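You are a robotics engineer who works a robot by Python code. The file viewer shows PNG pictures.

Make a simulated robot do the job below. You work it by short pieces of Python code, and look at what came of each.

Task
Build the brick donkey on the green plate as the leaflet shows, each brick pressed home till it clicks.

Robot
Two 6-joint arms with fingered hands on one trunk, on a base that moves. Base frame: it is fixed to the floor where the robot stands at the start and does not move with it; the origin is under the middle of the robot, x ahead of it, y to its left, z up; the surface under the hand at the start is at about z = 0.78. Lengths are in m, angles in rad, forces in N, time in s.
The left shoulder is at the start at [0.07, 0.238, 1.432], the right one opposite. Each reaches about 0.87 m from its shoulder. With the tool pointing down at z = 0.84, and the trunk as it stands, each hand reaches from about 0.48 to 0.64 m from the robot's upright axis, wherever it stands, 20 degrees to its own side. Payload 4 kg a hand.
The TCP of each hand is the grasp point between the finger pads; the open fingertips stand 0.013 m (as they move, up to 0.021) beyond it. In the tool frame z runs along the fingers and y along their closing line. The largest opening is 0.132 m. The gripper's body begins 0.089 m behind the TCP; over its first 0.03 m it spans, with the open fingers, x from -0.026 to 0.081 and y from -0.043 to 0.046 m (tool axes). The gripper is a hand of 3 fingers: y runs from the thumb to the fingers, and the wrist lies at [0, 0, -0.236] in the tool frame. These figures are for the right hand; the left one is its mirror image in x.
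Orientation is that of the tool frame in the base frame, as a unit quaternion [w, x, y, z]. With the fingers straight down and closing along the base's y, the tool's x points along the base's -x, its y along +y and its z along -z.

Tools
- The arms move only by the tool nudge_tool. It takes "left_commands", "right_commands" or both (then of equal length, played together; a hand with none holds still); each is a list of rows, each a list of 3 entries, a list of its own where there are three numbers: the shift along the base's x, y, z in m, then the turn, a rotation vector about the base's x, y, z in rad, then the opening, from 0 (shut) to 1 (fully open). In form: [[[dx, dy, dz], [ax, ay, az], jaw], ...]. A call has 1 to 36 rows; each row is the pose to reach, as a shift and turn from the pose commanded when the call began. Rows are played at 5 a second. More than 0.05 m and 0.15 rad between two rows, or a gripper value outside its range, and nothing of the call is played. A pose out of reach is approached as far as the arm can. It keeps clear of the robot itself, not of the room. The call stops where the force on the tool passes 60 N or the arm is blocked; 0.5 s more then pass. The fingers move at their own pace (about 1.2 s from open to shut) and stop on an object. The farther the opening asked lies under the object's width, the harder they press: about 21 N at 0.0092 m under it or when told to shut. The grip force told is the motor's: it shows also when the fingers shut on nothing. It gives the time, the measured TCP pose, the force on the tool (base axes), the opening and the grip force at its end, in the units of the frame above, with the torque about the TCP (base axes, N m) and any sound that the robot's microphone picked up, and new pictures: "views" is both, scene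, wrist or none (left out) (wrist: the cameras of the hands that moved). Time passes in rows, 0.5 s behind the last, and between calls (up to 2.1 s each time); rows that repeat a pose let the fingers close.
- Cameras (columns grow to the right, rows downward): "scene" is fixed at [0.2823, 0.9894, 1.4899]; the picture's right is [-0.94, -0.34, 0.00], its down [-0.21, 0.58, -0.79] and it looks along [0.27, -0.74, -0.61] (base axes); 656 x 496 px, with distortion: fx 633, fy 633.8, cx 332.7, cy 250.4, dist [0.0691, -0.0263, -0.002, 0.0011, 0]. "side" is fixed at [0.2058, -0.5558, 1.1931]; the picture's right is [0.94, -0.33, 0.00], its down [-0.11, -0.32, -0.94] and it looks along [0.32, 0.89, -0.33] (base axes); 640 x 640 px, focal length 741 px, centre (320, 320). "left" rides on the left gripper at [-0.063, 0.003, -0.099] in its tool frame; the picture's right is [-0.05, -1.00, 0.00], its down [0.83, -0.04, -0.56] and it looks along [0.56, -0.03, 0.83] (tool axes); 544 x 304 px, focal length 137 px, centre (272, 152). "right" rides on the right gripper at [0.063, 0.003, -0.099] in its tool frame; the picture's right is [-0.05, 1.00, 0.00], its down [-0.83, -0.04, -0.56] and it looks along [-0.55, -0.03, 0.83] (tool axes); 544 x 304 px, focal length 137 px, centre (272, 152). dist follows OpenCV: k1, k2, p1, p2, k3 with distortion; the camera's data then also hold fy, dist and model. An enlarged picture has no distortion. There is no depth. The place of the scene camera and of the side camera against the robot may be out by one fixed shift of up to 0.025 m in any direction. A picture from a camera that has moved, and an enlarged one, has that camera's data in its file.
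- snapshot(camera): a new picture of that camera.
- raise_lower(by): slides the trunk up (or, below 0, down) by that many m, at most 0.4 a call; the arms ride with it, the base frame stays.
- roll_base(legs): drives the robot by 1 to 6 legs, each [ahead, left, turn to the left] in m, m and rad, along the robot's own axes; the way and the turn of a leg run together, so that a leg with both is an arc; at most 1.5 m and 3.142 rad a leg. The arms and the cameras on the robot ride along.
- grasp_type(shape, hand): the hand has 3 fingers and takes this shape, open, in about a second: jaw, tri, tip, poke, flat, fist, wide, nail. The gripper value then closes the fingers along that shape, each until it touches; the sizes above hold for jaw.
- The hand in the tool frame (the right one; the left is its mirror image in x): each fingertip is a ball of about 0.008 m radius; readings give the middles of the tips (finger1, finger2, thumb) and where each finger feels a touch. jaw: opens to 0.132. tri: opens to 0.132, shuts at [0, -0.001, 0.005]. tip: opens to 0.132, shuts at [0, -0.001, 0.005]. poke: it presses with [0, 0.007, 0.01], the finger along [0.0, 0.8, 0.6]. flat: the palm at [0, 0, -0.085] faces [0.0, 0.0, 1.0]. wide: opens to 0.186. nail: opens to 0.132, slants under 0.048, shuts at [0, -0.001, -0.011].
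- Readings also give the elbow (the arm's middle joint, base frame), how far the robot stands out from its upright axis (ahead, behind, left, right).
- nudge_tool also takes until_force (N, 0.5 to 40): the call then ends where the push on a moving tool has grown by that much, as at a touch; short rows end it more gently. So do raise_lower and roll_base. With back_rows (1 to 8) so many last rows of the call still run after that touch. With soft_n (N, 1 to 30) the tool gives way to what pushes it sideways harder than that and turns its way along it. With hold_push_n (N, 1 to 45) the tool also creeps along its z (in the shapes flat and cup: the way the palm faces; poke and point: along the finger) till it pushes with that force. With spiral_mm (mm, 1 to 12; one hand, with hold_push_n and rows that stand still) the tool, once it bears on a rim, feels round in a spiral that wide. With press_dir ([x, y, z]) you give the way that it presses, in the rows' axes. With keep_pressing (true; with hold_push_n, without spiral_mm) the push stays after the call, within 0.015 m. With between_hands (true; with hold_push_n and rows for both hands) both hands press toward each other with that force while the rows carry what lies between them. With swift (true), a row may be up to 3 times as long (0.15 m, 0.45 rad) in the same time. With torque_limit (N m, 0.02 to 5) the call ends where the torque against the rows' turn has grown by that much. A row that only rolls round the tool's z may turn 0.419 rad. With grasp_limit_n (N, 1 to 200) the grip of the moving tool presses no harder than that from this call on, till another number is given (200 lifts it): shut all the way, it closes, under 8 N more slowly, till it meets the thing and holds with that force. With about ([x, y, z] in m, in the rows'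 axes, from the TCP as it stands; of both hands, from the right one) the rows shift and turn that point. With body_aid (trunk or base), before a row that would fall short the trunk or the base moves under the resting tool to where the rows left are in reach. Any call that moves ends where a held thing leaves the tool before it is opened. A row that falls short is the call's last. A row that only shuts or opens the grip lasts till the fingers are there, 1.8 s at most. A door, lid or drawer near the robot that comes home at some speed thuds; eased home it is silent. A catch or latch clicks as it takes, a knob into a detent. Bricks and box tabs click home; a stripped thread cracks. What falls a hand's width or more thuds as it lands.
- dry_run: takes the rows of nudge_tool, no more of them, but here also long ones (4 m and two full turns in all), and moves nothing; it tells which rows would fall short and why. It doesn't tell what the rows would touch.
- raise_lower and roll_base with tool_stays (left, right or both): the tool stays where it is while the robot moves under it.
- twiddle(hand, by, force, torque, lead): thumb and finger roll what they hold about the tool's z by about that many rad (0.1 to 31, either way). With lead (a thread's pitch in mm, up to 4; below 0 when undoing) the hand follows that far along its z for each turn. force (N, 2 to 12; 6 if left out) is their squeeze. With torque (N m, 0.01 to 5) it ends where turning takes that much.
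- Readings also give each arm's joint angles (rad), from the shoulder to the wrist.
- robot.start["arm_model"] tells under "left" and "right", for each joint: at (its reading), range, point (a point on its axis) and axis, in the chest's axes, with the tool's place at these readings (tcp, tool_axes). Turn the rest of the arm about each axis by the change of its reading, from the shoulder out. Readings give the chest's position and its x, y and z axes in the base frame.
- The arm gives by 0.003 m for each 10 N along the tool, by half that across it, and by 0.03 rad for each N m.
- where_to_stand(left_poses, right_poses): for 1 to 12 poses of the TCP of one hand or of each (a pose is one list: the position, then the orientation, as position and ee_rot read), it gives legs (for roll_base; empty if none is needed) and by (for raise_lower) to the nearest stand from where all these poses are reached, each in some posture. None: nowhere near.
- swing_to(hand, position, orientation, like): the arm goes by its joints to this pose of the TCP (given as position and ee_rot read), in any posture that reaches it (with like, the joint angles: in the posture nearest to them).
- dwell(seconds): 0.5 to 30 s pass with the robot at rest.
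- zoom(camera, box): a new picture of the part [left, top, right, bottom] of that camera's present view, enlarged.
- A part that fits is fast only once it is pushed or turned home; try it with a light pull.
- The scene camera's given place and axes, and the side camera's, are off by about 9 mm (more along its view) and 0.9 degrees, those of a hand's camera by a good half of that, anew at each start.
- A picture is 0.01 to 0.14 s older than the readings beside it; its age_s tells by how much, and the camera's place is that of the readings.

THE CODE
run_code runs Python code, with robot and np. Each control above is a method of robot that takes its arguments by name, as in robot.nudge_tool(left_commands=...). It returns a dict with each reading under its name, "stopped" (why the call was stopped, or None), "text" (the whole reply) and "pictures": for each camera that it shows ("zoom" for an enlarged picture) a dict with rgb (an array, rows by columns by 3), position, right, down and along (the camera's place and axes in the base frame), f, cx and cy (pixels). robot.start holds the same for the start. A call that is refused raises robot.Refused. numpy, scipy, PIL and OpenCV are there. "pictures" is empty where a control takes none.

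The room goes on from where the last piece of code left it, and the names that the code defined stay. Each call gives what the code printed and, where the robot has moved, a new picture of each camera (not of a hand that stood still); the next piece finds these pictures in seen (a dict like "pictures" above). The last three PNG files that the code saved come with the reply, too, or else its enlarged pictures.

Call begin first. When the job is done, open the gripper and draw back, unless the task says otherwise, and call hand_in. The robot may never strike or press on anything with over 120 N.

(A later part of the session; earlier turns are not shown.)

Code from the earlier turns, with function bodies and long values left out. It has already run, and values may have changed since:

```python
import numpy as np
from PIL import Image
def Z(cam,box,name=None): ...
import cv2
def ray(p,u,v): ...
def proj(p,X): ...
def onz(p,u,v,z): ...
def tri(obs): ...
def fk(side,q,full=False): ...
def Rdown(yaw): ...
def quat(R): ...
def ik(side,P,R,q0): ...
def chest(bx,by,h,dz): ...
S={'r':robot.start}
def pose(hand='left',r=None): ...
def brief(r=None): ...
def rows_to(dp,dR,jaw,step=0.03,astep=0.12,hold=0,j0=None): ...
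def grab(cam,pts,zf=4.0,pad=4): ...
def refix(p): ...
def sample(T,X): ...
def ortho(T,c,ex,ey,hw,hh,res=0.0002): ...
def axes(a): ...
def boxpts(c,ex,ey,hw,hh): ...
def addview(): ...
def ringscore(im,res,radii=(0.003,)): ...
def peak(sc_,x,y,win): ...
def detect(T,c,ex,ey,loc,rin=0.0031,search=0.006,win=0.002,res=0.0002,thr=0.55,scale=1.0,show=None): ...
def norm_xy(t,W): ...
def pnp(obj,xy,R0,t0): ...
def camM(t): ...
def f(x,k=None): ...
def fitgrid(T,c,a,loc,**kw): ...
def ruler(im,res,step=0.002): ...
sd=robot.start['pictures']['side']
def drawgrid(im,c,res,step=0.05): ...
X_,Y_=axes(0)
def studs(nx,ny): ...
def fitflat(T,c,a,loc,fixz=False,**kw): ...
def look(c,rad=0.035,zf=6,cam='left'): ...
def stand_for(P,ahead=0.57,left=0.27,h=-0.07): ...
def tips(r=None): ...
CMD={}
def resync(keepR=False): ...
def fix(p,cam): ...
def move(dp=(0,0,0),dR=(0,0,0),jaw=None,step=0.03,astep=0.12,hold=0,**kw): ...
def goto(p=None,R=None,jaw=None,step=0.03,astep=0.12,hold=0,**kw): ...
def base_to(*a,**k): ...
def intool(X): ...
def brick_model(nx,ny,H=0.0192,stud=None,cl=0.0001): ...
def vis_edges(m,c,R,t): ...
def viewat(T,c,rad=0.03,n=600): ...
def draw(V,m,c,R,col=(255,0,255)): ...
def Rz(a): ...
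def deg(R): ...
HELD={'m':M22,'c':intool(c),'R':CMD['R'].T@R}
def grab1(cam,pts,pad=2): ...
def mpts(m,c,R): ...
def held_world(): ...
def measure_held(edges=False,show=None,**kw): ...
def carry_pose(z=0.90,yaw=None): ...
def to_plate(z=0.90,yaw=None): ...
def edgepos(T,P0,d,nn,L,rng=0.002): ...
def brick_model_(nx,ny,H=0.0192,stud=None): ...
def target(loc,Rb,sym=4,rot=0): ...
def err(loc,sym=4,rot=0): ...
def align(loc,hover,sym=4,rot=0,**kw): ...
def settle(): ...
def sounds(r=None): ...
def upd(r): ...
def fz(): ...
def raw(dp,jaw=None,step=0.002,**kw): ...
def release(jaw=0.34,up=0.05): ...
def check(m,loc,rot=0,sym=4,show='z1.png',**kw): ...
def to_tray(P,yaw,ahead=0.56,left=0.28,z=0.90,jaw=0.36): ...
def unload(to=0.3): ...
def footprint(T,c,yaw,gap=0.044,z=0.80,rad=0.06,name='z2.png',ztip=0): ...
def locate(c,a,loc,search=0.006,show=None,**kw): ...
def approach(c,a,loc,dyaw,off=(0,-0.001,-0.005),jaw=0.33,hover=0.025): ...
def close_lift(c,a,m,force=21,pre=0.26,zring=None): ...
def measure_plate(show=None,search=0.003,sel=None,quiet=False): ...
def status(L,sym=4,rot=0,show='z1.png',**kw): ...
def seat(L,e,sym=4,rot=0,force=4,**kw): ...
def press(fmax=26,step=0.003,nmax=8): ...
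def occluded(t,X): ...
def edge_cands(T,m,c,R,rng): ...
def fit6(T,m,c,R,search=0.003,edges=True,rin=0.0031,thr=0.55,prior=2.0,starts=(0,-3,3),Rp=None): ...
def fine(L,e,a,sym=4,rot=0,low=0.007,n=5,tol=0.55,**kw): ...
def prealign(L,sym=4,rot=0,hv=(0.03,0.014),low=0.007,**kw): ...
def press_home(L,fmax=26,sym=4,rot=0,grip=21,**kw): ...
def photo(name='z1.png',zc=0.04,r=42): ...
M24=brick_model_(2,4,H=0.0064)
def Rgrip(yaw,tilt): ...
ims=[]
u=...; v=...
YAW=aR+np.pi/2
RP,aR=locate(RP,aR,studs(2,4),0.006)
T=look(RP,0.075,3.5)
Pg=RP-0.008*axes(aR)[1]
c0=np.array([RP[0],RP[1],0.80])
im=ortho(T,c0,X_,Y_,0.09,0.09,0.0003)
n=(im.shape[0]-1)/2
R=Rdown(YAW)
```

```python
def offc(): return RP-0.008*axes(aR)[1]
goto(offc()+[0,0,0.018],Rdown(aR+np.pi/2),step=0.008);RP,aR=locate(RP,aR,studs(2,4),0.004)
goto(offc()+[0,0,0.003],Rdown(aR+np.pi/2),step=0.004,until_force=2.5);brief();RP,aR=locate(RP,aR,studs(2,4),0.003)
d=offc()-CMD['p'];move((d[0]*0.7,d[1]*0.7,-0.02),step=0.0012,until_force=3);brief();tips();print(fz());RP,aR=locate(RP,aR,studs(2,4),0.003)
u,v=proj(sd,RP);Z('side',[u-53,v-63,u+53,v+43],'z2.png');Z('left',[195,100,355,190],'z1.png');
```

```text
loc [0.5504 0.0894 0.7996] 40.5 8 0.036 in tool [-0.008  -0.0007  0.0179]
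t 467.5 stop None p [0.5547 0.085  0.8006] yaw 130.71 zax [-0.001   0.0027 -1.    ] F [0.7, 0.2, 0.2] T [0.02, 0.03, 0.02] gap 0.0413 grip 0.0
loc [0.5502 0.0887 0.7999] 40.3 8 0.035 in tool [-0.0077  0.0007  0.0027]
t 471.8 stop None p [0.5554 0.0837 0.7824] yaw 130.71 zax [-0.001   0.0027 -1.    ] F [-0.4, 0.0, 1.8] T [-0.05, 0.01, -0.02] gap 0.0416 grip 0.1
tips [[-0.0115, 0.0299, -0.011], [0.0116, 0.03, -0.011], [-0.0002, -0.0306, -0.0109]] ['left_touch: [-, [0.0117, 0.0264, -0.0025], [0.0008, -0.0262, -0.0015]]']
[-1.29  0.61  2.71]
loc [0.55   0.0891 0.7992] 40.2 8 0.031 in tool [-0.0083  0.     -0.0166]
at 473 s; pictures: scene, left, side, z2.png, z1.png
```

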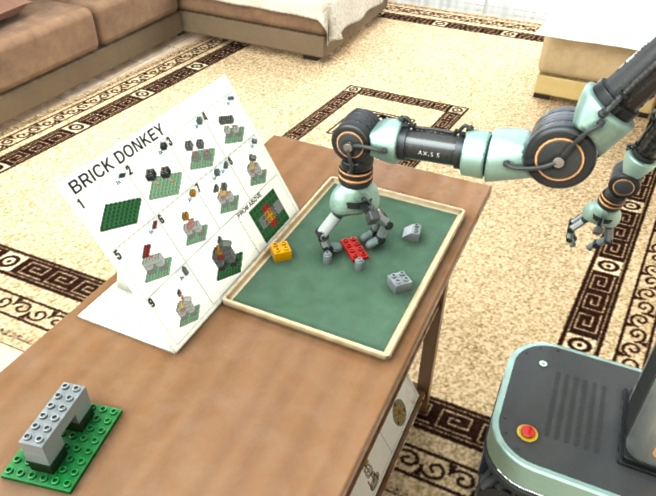

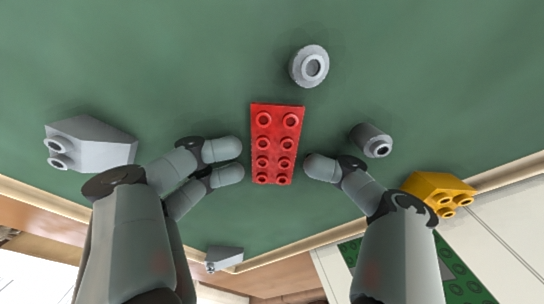

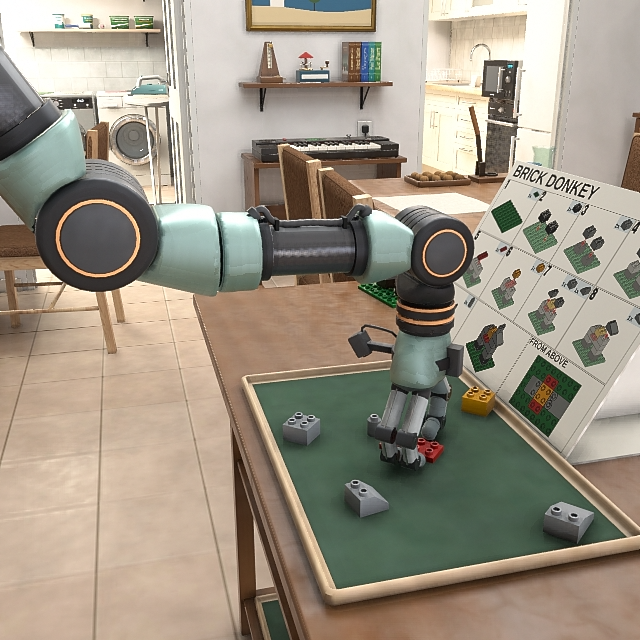

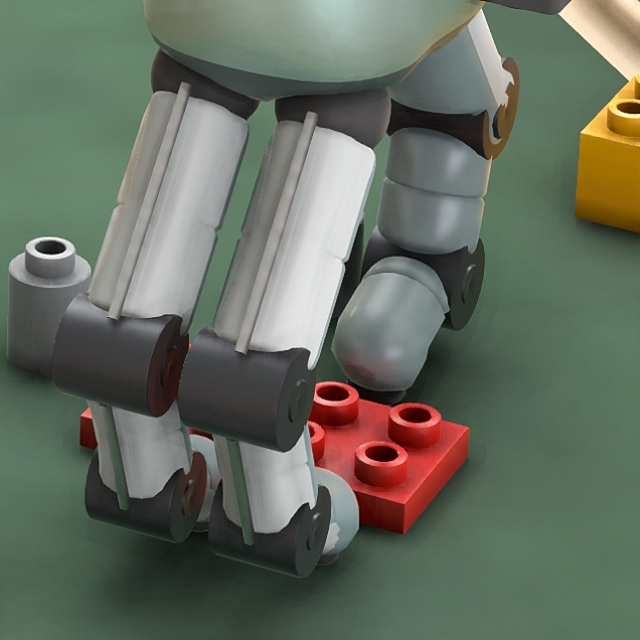

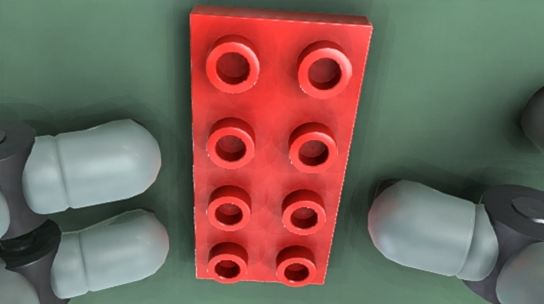

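```python
move(jaw=0.0,hold=4,grasp_limit_n=5,hold_push_n=3);brief();tips()
HELD.update(m=M24,c=np.array([-0.0083,-0.001,-0.0061]),R=CMD['R'].T@Rz(aR))
measure_held(edges=True,show='z1.png')
move((0,0,0.008),step=0.008);settle();brief();tips();measure_held(edges=True,show='z1.png')
Z('side',[u-53,v-63,u+53,v+43],'z3.png');
```

```text
t 475.4 stop None p [0.5547 0.083  0.7818] yaw 130.71 zax [-0.001   0.0027 -1.    ] F [-0.1, -0.9, 2.9] T [0.0, 0.0, 0.0] gap 0.027 grip 5.1
tips [[-0.0119, 0.0201, -0.0108], [0.0122, 0.0192, -0.0108], [0.0001, -0.0243, -0.0111]] ['left_touch: [[-0.0102, 0.0146, -0.0089], [0.012, 0.0139, -0.0088], [0.0001, -0.0171, -0.0083]]']
held [-0.0084 -0.0016 -0.0069] [-0.22  0.27 40.2 ] studs 8 res 0.051 edges 85 inl 71 res 0.051
t 477.2 stop None p [0.5536 0.0851 0.789 ] yaw 130.71 zax [-0.001   0.0027 -1.    ] F [1.0, 0.4, 0.2] T [-0.01, -0.02, 0.01] gap 0.0244 grip 4.8
tips [[-0.011, 0.0186, -0.0106], [0.0122, 0.0192, -0.0108], [-0.0003, -0.0232, -0.0116]] ['left_touch: [[-0.0107, 0.014, -0.0077], [0.0121, 0.014, -0.0071], [-0.0023, -0.0177, -0.0047]]']
held [-0.0081 -0.0016 -0.004 ] [ 0.27  3.97 40.41] studs 8 res 0.058 edges 77 inl 69 res 0.042
at 477 s; pictures: scene, left, side, z1.png, z3.png
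```

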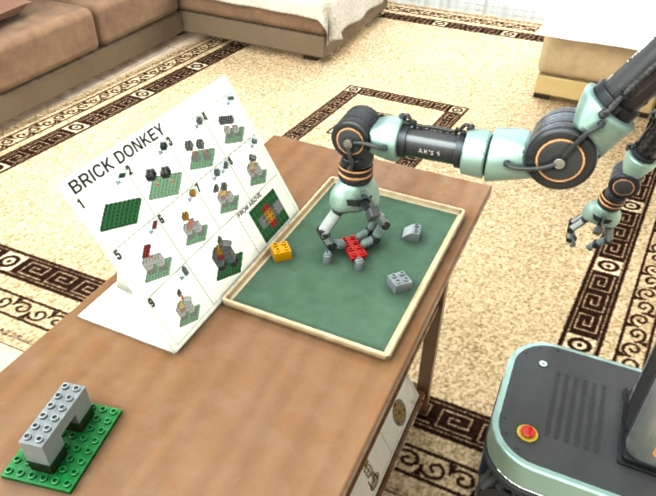

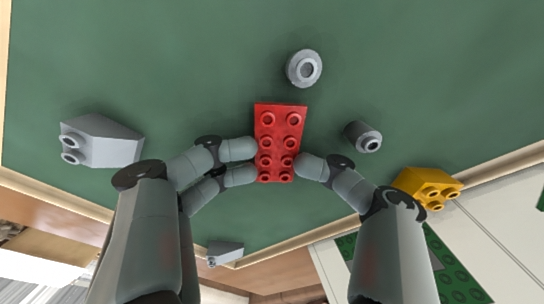

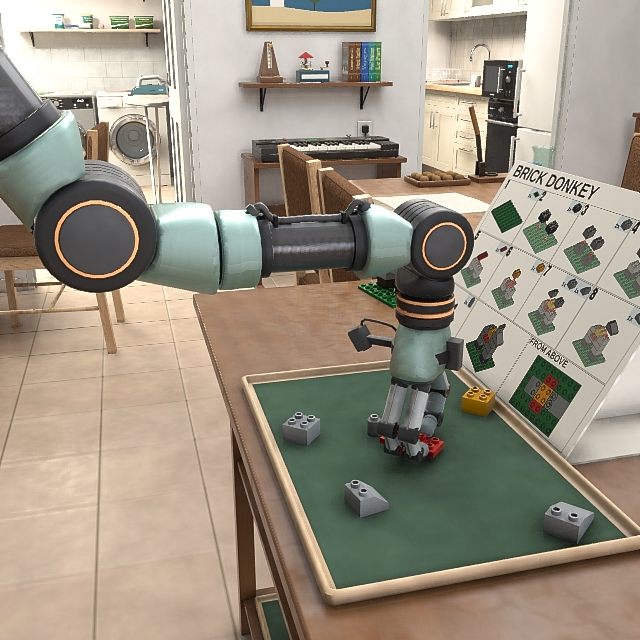

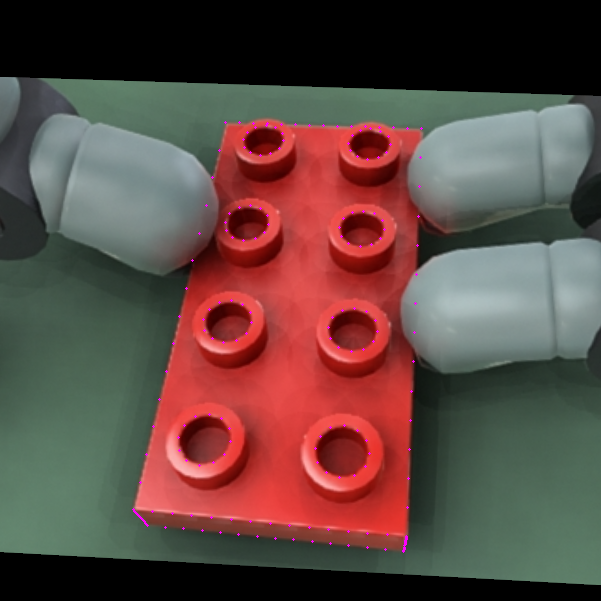

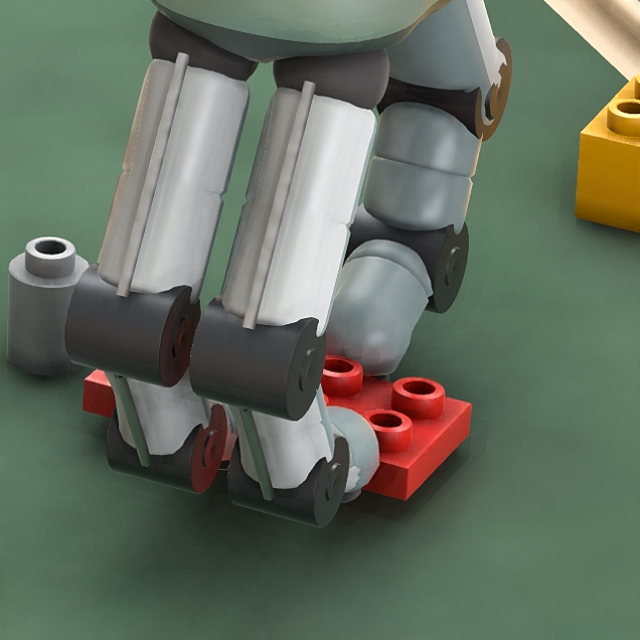

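```python
upd(robot.dwell(seconds=4));brief();tips();measure_held(edges=True)
move((0.012,-0.014,0.004),step=0.02);move((0.0,-0.02,0),step=0.02);move((0.0,0.02,0),step=0.02);upd(robot.dwell(seconds=3));brief();tips();measure_held(edges=True,show='z1.png')
```

```text
t 481.2 stop None p [0.5535 0.085  0.7889] yaw 130.71 zax [-0.001   0.0027 -1.    ] F [0.1, 0.2, 0.3] T [-0.03, 0.03, -0.02] gap 0.0244 grip 5.0
tips [[-0.011, 0.0186, -0.0106], [0.0122, 0.0192, -0.0108], [-0.0003, -0.0232, -0.0116]] ['left_touch: [[-0.011, 0.0139, -0.0078], [0.0111, 0.0142, -0.007], [-0.0021, -0.0185, -0.0038]]']
held [-0.0081 -0.0016 -0.004 ] [ 0.35  3.94 40.39] studs 8 res 0.055 edges 78 inl 65 res 0.043
t 486.3 stop None p [0.5659 0.0689 0.7943] yaw 130.71 zax [-0.001   0.0027 -1.    ] F [0.3, -0.2, -0.4] T [0.03, -0.02, -0.03] gap 0.0 grip 4.6
tips [[-0.012, 0.0026, -0.0119], [0.0116, 0.0035, -0.0121], [0.0, -0.0068, -0.0136]] []
held [-0.0098 -0.0006  0.0027] [-8.04  4.54 42.62] studs 4 res 0.779 edges 48 inl 35 res 0.057
at 486 s; pictures: scene, left, side, z1.png
```

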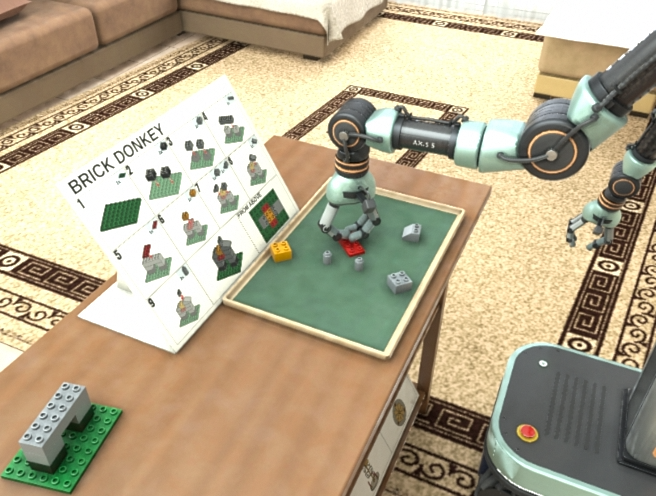

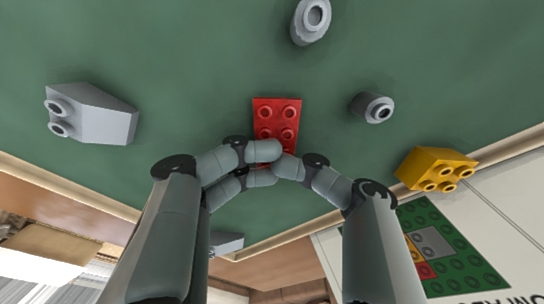

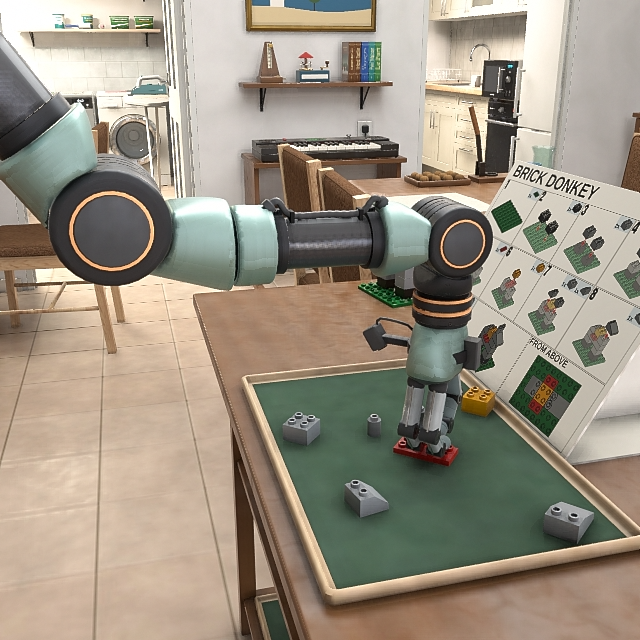

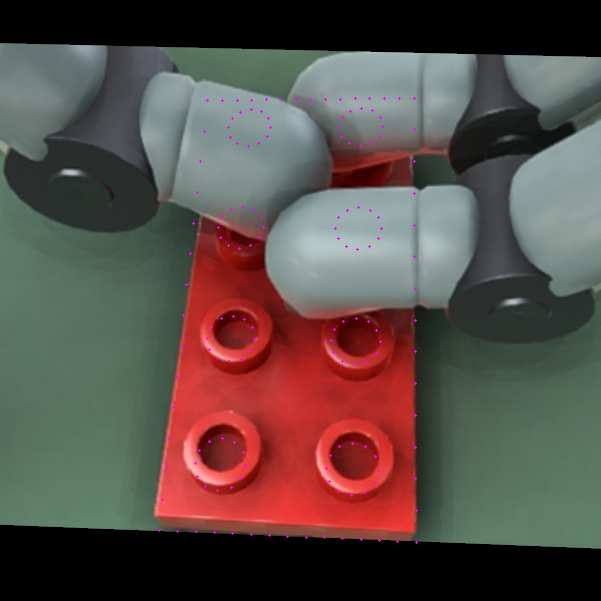

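```python
move((0,0,0.025),step=0.01);move(jaw=0.33,hold=1,grasp_limit_n=200);settle();resync()
RP=np.array([0.5595,0.0765,0.799]);RP,aR=locate(RP,aR,studs(2,4),0.0075,show='z2.png')
def nail_down(push,yaw_off=np.pi/2,tilt=0):
    global RP,aR
    goto(RP+[0,0,0.016],Rgrip(aR+yaw_off,tilt),step=0.008);RP,aR=locate(RP,aR,studs(2,4),0.004)
    goto(RP+[0,0,0.0],Rgrip(aR+yaw_off,tilt),step=0.004,until_force=2.5);RP,aR=locate(RP,aR,studs(2,4),0.003)
    d=RP-CMD['p'];move((d[0]*0.7,d[1]*0.7,-0.02),step=0.002,until_force=3)
    move(hold=6,hold_push_n=push);brief();tips();RP,aR=locate(RP,aR,studs(2,4),0.003)
nail_down(12)
Z('left',[195,100,355,190],'z1.png');
```

```text
loc [0.5605 0.0772 0.7991] 42.8 8 0.028 in tool [-0.0094 -0.001  -0.0049]
loc [0.5607 0.0774 0.7995] 42.8 8 0.037 in tool [-0.     -0.0002  0.0156]
loc [0.5604 0.0783 0.7995] 42.9 8 0.030 in tool [-0.0009 -0.0004  0.    ]
t 497.6 stop None p [0.5604 0.0779 0.7822] yaw 132.56 zax [-0.0045 -0.0002 -1.    ] F [-2.6, -0.1, 11.5] T [-0.15, 0.19, -0.04] gap 0.0433 grip 0.1
tips [[-0.0117, 0.0306, -0.0114], [0.012, 0.0297, -0.0107], [0.0003, -0.031, -0.0121]] ['left_touch: [[-0.0114, 0.0259, -0.0038], [0.0126, 0.0249, -0.0036], [0.0007, -0.0314, -0.0033]]']
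loc [0.5606 0.0772 0.7986] 42.8 8 0.027 in tool [ 0.0007  0.0005 -0.0168]
at 498 s; pictures: scene, left, side, z2.png, z1.png
```

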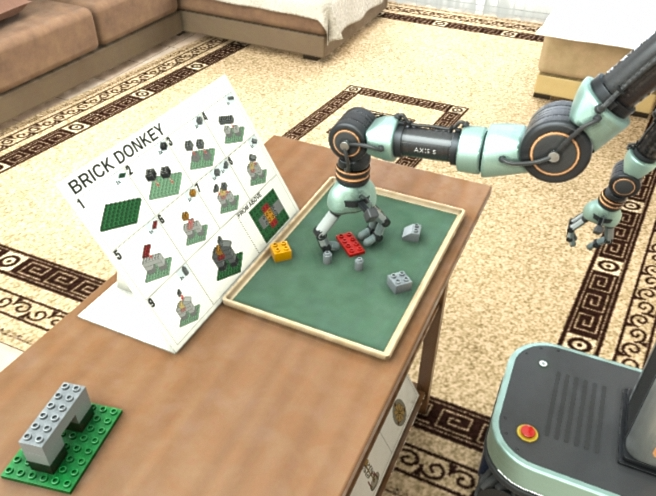

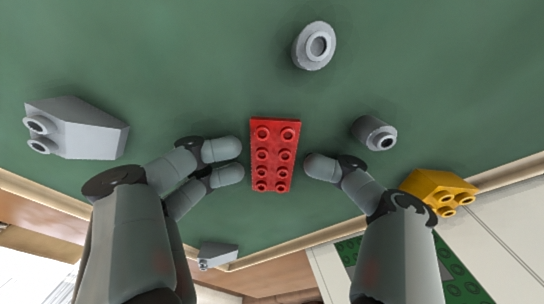

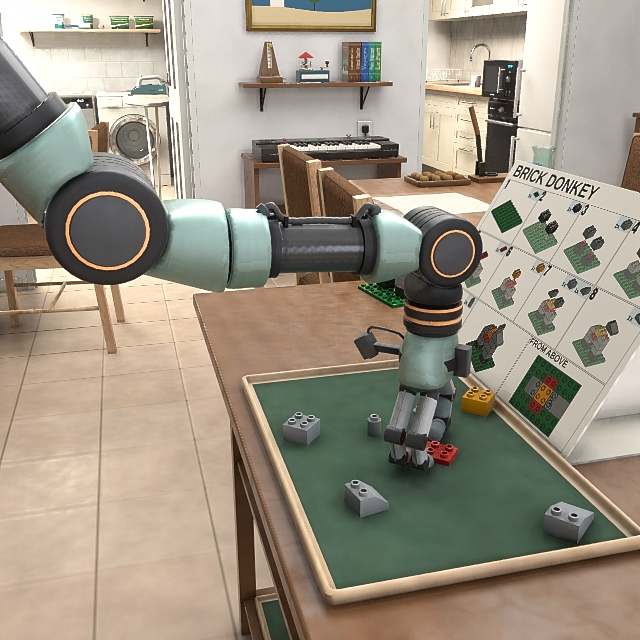

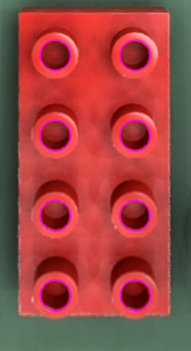

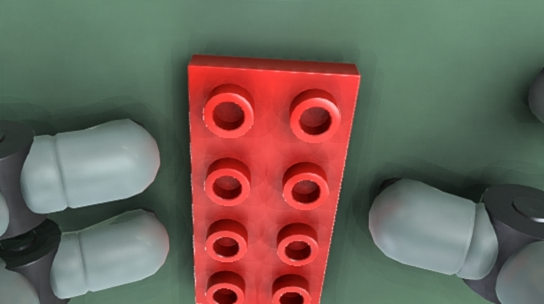

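```python
move(jaw=0.0,hold=5,grasp_limit_n=15,hold_push_n=12);brief();tips()
HELD.update(m=M24,c=np.array([0.0007,-0.001,-0.0068]),R=CMD['R'].T@Rz(aR))
measure_held(edges=True,show='z1.png')
for i in range(6):
    raw((0,0,0.003),step=0.001);F=fz();resync(keepR=True);brief();tips();measure_held(edges=True,show='z1.png')
    if S['r']['left_finger_gap']<0.02 or (F[2]<0.7 and S['r']['left_position'][2]>0.787): break
u,v=proj(sd,RP);Z('side',[u-53,v-63,u+53,v+43],'z2.png');
```

```text
t 499.8 stop None p [0.5611 0.0787 0.7799] yaw 132.71 zax [ 0.0034  0.0029 -1.    ] F [-0.8, -0.6, 8.3] T [0.07, -0.05, -0.01] gap 0.028 grip 14.7
tips [[-0.0113, 0.0199, -0.0115], [0.012, 0.0208, -0.0122], [0.0001, -0.0232, -0.0127]] ['left_touch: [[-0.013, 0.0142, -0.0103], [0.0121, 0.0154, -0.0103], [0.0005, -0.0176, -0.0076]]']
held [-0.     -0.0012 -0.0081] [ 0.99 -0.28 43.17] studs 8 res 0.145 edges 85 inl 73 res 0.043
t 501.2 stop None p [0.561  0.0786 0.7799] yaw 132.71 zax [ 0.0034  0.0029 -1.    ] F [1.6, -0.2, 8.8] T [0.01, -0.01, -0.02] gap 0.0273 grip 15.0
tips [[-0.0113, 0.0199, -0.0115], [0.012, 0.0208, -0.0122], [0.0001, -0.0232, -0.0127]] ['left_touch: [[-0.0118, 0.0148, -0.0097], [0.0114, 0.0153, -0.0096], [0.0004, -0.0187, -0.0081]]']
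held [-0.     -0.0014 -0.0079] [ 0.91 -0.09 43.21] studs 8 res 0.145 edges 84 inl 72 res 0.043
t 502.4 stop None p [0.5609 0.0786 0.7802] yaw 132.72 zax [ 0.0016  0.0037 -1.    ] F [0.3, -0.7, 5.5] T [0.02, -0.04, -0.02] gap 0.0267 grip 15.4
tips [[-0.0113, 0.0199, -0.0115], [0.012, 0.0208, -0.0122], [0.0001, -0.0232, -0.0127]] ['left_touch: [[-0.0115, 0.0135, -0.01], [0.0106, 0.014, -0.0101], [-0.0001, -0.0177, -0.008]]']
held [-0.     -0.0014 -0.0077] [ 0.93 -0.19 43.24] studs 8 res 0.147 edges 84 inl 74 res 0.048
t 503.8 stop None p [0.5605 0.078  0.7818] yaw 132.72 zax [ 0.0016  0.0037 -1.    ] F [0.9, -0.8, 2.2] T [-0.02, 0.04, 0.02] gap 0.026 grip 15.1
tips [[-0.0122, 0.0193, -0.0116], [0.0118, 0.018, -0.0117], [0.0001, -0.0232, -0.0127]] ['left_touch: [[-0.0123, 0.0139, -0.0093], [0.0126, 0.0143, -0.0094], [0.0007, -0.017, -0.0074]]']
held [ 0.0002 -0.0016 -0.0066] [ 0.85 -0.42 43.2 ] studs 8 res 0.144 edges 77 inl 69 res 0.046
t 505.0 stop None p [0.5593 0.0792 0.7852] yaw 132.72 zax [-0.001   0.0026 -1.    ] F [-0.7, 0.6, 0.8] T [-0.02, 0.04, -0.02] gap 0.024 grip 15.2
tips [[-0.0118, 0.0187, -0.0114], [0.0122, 0.0189, -0.0112], [-0.0008, -0.0231, -0.0123]] ['left_touch: [[-0.0136, 0.015, -0.0036], [0.014, 0.0151, -0.0044], [-0.0003, -0.017, -0.0046]]']
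held [ 0.0005 -0.0008 -0.0039] [ 0.05 -0.54 43.04] studs 8 res 0.108 edges 76 inl 65 res 0.055
t 506.4 stop None p [0.56   0.0776 0.7883] yaw 132.72 zax [-0.001   0.0026 -1.    ] F [-0.8, -0.6, 0.2] T [0.01, 0.04, 0.0] gap 0.0235 grip 15.2
tips [[-0.0118, 0.0187, -0.0114], [0.0122, 0.0189, -0.0112], [0.0009, -0.022, -0.0123]] ['left_touch: [[-0.0124, 0.0146, -0.0044], [0.0147, 0.0155, -0.0047], [0.0013, -0.0166, -0.0041]]']
held [ 0.0002 -0.001  -0.0046] [-0.1  -2.56 43.16] studs 8 res 0.050 edges 74 inl 61 res 0.021
at 506 s; pictures: scene, left, side, z1.png, z2.png
```

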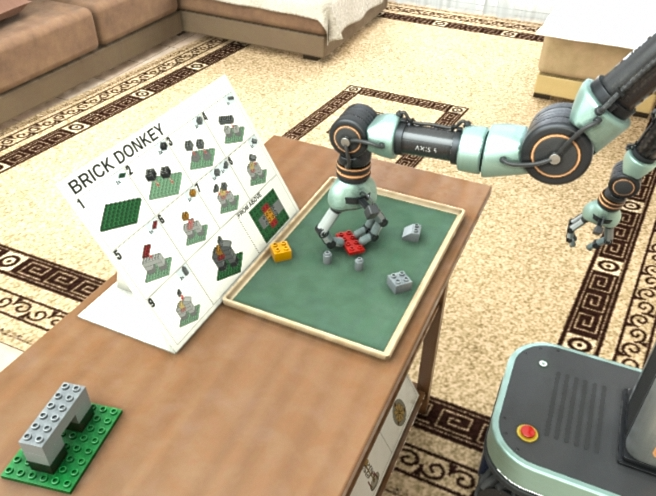

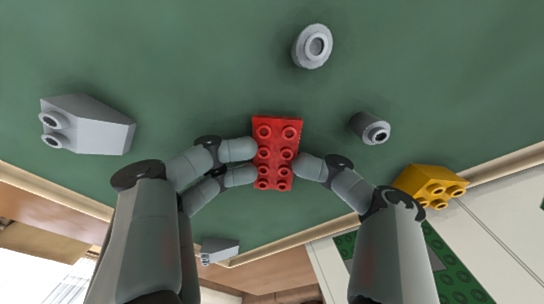

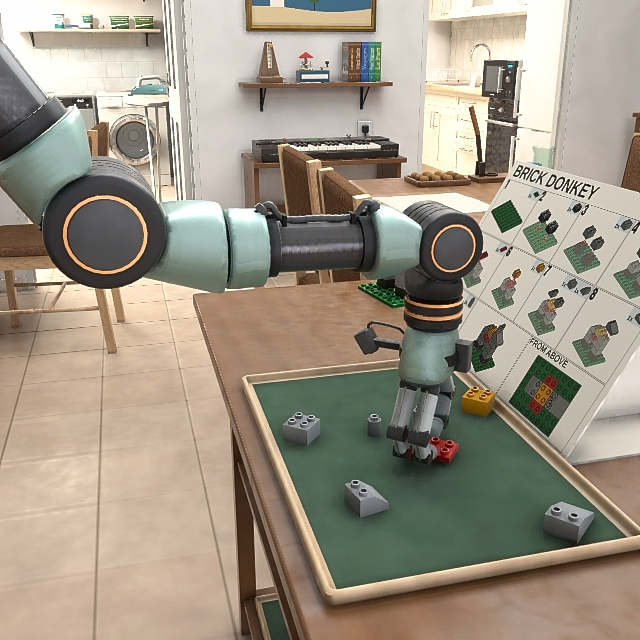

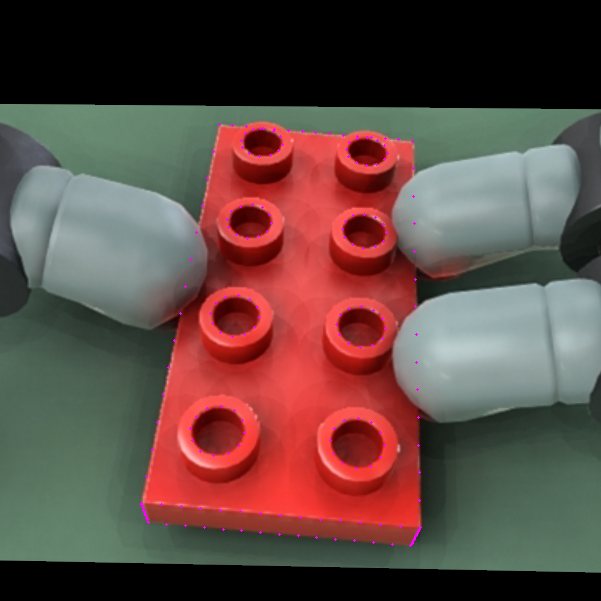

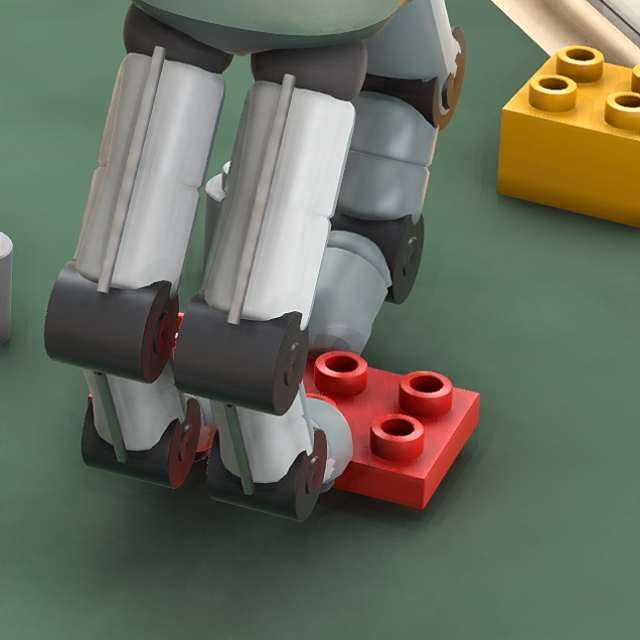

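```python
def hs():
    settle();r=S['r'];print('gap',r['left_finger_gap'],'z',r['left_position'][2],r.get('left_touch'))
    if r['left_finger_gap']<0.02: raise RuntimeError('lost')
    measure_held(edges=True,show='z1.png')
move((0.0,-0.015,0.002),step=0.02);hs()
move((0.0,-0.025,0),step=0.03);move((0.0,0.02,0),step=0.03);hs()
move((0.0,-0.02,0),(0,0,0.3),step=0.03);move((0.0,0.0,0),(0,0,-0.3),step=0.03);upd(robot.dwell(seconds=4));hs()
```

```text
gap 0.0235 z 0.7891 [[-0.0128, 0.0149, -0.0034], [0.0142, 0.014, -0.0035], [0.001, -0.0168, -0.0046]]
held [ 0.0002 -0.001  -0.0046] [-0.07 -2.51 43.18] studs 8 res 0.048 edges 75 inl 64 res 0.007
gap 0.0231 z 0.7883 [[-0.0129, 0.0149, -0.0042], [0.0124, 0.0145, -0.0038], [0.0006, -0.017, -0.0046]]
held [ 0.0002 -0.0011 -0.0045] [-0.36 -2.35 43.19] studs 8 res 0.054 edges 75 inl 62 res 0.012
gap 0.0223 z 0.7895 [[-0.0142, 0.0147, -0.0026], [0.0139, 0.0143, -0.0041], [0.0003, -0.0188, -0.0028]]
held [ 0.0003 -0.0018 -0.0035] [-2.05  2.96 43.23] studs 8 res 0.051 edges 76 inl 62 res 0.032
at 516 s; pictures: scene, left, side, z1.png
```

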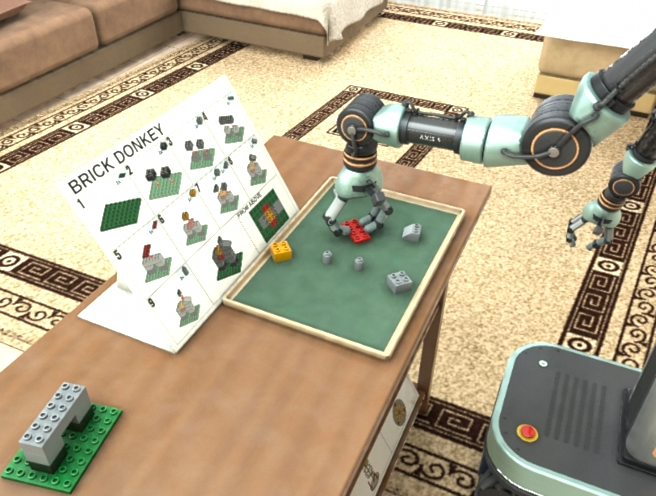

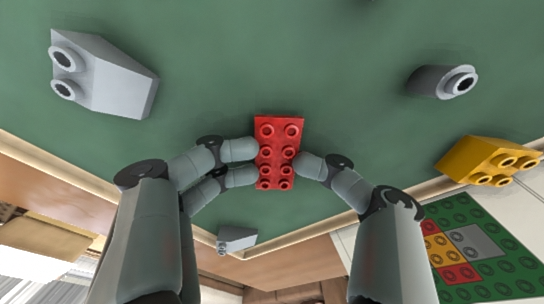

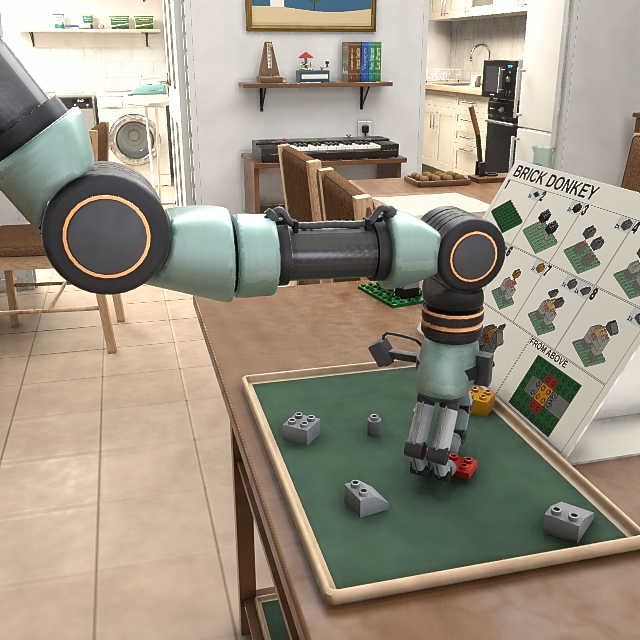

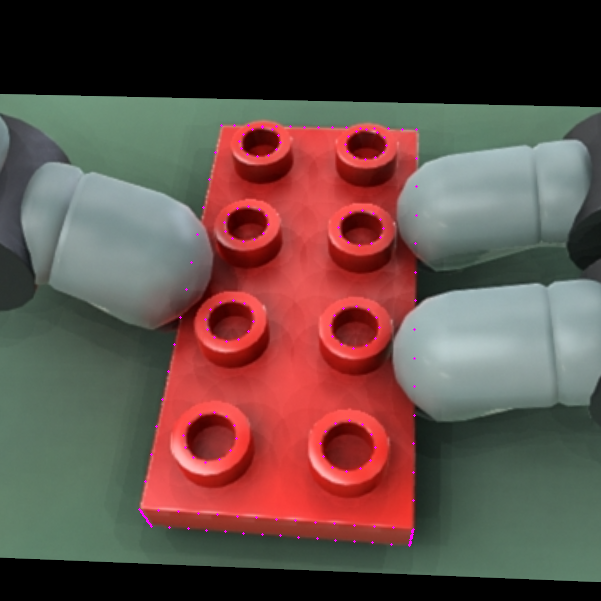

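```python
G3=np.array([0.4445,0.1575,0.8115]);aG=np.radians(43.3)
move((0,0,0.026),step=0.005);hs()
ey_=axes(aR)[1];P=G3-0.06*ey_;goto([P[0],P[1],CMD['p'][2]],step=0.008);hs();brief()
G3,aG=locate(G3,aG,studs(2,2),0.007,show='z2.png')
```

```text
gap 0.0219 z 0.8157 [[-0.0138, 0.0138, -0.0037], [0.0139, 0.0143, -0.0041], [-0.0003, -0.0164, -0.0032]]
held [ 0.0004 -0.0015 -0.0032] [-1.48  1.18 43.12] studs 8 res 0.039 edges 77 inl 59 res 0.033
gap 0.0228 z 0.8159 [[-0.0139, 0.0146, -0.0032], [0.0145, 0.015, -0.005], [-0.0002, -0.0159, -0.0035]]
held [ 0.0004 -0.0008 -0.0035] [-1.66 -1.36 43.11] studs 8 res 0.036 edges 75 inl 62 res 0.049
t 521.8 stop None p [0.4851 0.1151 0.8159] yaw 133.08 zax [-0.0037  0.0016 -1.    ] F [0.2, -0.4, -0.2] T [0.03, 0.02, -0.03] gap 0.0228 grip 14.9
loc [0.4446 0.1576 0.8119] 43.0 4 0.011 in tool [-0.06   -0.0001  0.0041]
at 522 s; pictures: scene, left, side, z1.png, z2.png
```

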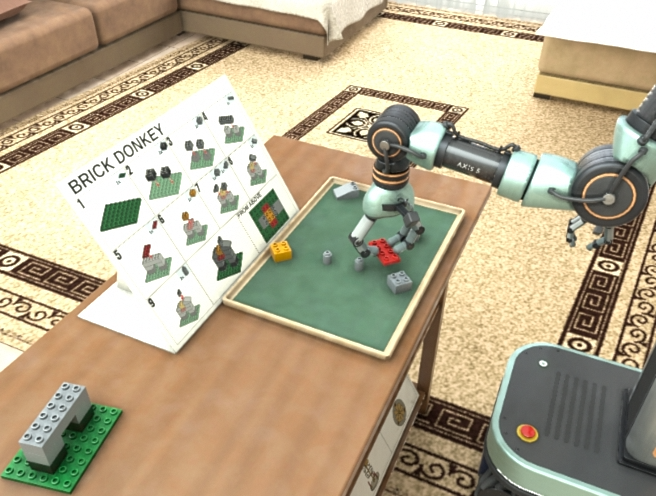

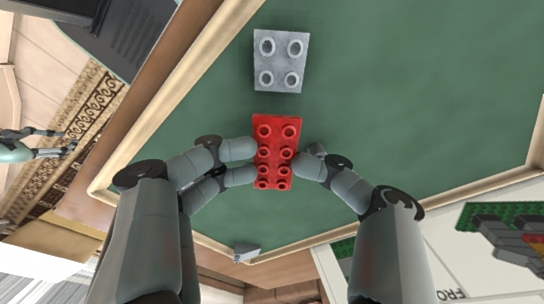

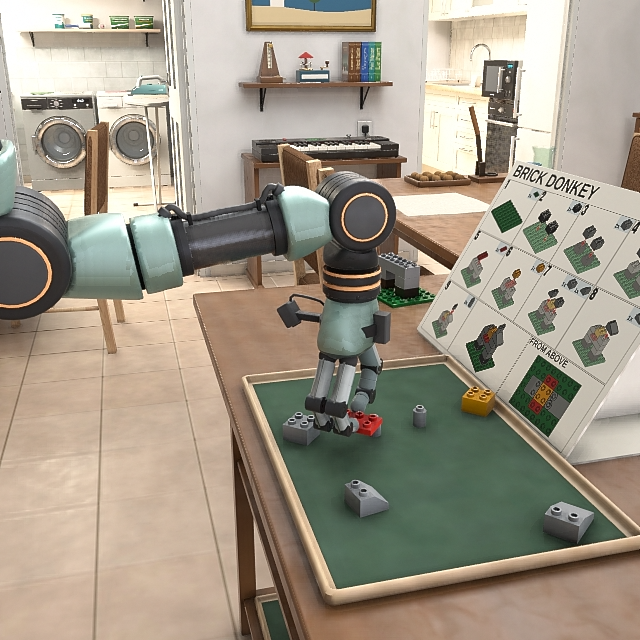

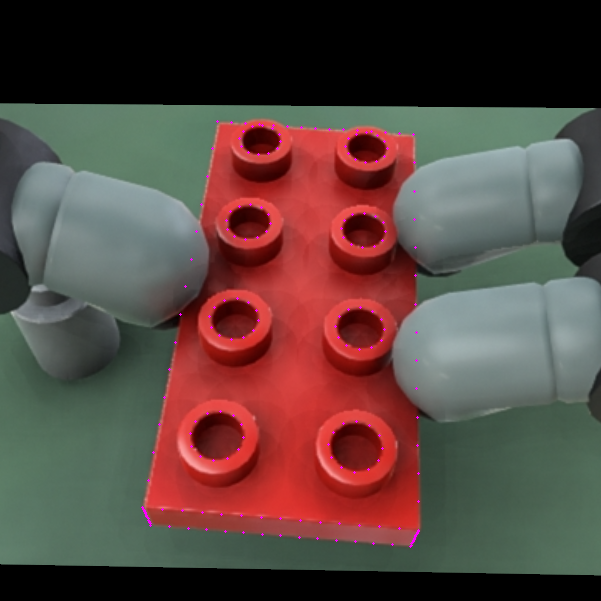

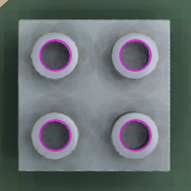

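```python
cb,Rb=held_world();d=G3-cb;move((d[0],d[1],0),step=0.008);hs();brief()
cb,Rb=held_world();d=G3-cb;print(d)
move((d[0],d[1],d[2]-0.0008),step=0.001,until_force=2.0);brief();print(fz());measure_held(edges=True)
u,v=proj(sd,G3);Z('side',[u-53,v-63,u+53,v+43],'z2.png');
```

```text
gap 0.0225 z 0.8159 [[-0.0146, 0.0145, -0.0031], [0.0141, 0.0145, -0.0028], [-0.0001, -0.0156, -0.0039]]
held [ 0.0003 -0.0008 -0.0035] [-1.35 -1.6  43.08] studs 8 res 0.040 edges 75 inl 63 res 0.048
t 524.7 stop None p [0.4428 0.159  0.8159] yaw 133.08 zax [-0.0037  0.0016 -1.    ] F [0.5, -0.4, 0.4] T [0.01, -0.01, 0.01] gap 0.0225 grip 15.1
[ 0.     -0.0001 -0.0076]
t 527.4 stop stopped in row 9 (left hand): the force on the tool changed by as much as was asked; the commanded pose now lies on the row's line, as far along as the tool got p [0.444  0.1589 0.8078] yaw 133.08 zax [-0.0037  0.0016 -1.    ] F [-0.2, 0.3, 1.0] T [0.0, 0.02, 0.0] gap 0.0225 grip 14.7
[-0.13  0.1   0.07]
held [ 0.0002 -0.001  -0.0036] [-0.79 -1.19 43.11] studs 8 res 0.036 edges 75 inl 62 res 0.046
at 528 s; pictures: scene, left, side, z1.png, z2.png
```

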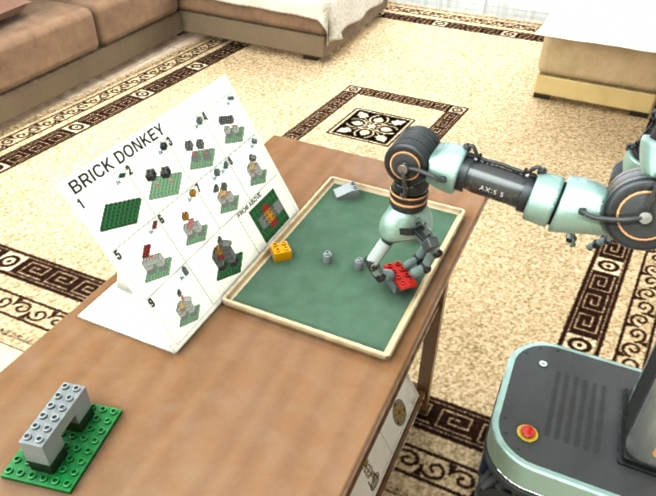

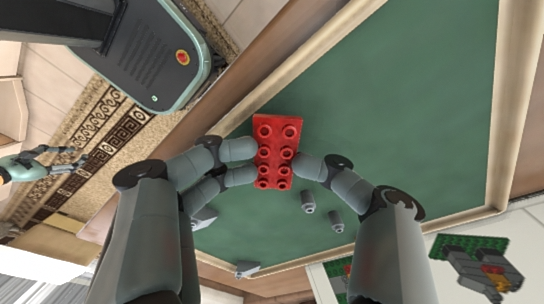

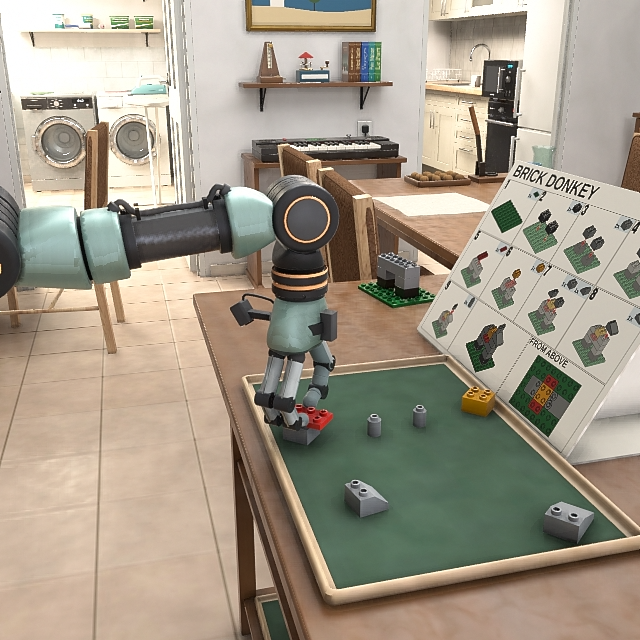

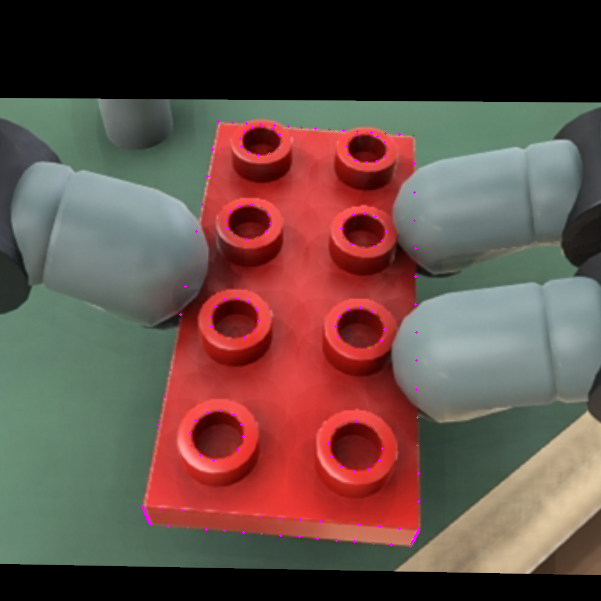

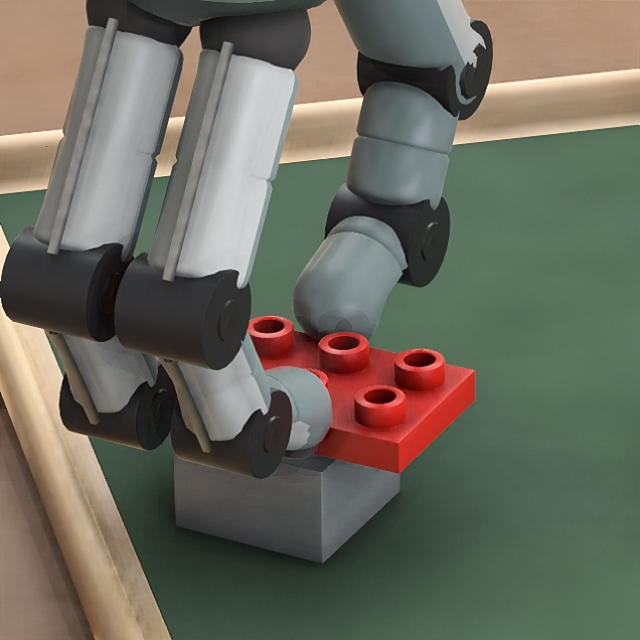

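```python
move(jaw=0.33,hold=1,grasp_limit_n=200);move((0,0,0.02),step=0.005);move((0,0,0.03));settle()
RP=G3+[0,0,0.0098];RP,aR=locate(RP,aG,studs(2,4),0.005)
upd(robot.grasp_type(shape='jaw',hand='left'));move(jaw=0.58)
goto(RP+[0,0,0.04],Rgrip(aR-np.pi,1.0));RP,aR=locate(RP,aR,studs(2,4),0.006)
goto(RP+[0,0,0.014],Rgrip(aR-np.pi,1.0),step=0.008);RP,aR=locate(RP,aR,studs(2,4),0.004)
goto(RP+[0,0,0.006],Rgrip(aR-np.pi,1.0),step=0.002,until_force=2.5);brief();RP,aR=locate(RP,aR,studs(2,4),0.003)
u,v=proj(sd,G3);Z('side',[u-53,v-63,u+53,v+43],'z2.png');Z('left',[195,110,355,200],'z1.png');
```

```text
loc [0.4442 0.1579 0.8219] 42.8 8 0.040 in tool [ 0.0009 -0.0004  0.0356]
loc [0.4437 0.1592 0.8213] 43.9 8 0.077 in tool [ 0.0005 -0.002   0.0406]
loc [0.4443 0.1589 0.8198] 43.5 8 0.135 in tool [0.0003 0.0004 0.0155]
t 541.6 stop None p [0.4453 0.159  0.8272] yaw -136.57 zax [ 0.0108 -0.0108 -0.9999] F [-0.2, 0.8, -0.2] T [0.04, 0.03, -0.02] gap 0.0767 grip 0.1
loc [0.4431 0.1585 0.8205] 43.7 8 0.162 in tool [-0.0011 -0.0007  0.0053]
Traceback (most recent call last):
  File "code67", line 7, in <module>
    goto(RP+[0,0,0.006],Rgrip(aR-np.pi,1.0),step=0.002,until_force=2.5);brief();RP,aR=locate(RP,aR,studs(2,4),0.003)
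                                                                                      ~~~~~~^^^^^^^^^^^^^^^^^^^^^^^^
  File "code40", line 7, in locate
    assert n>=min(len(loc),3) and e<0.15
           ^^^^^^^^^^^^^^^^^^^^^^^^^^^^^
AssertionError
at 542 s; pictures: scene, left, side, 1384_zoom.png, 1388_zoom.png, 1392_zoom.png
```

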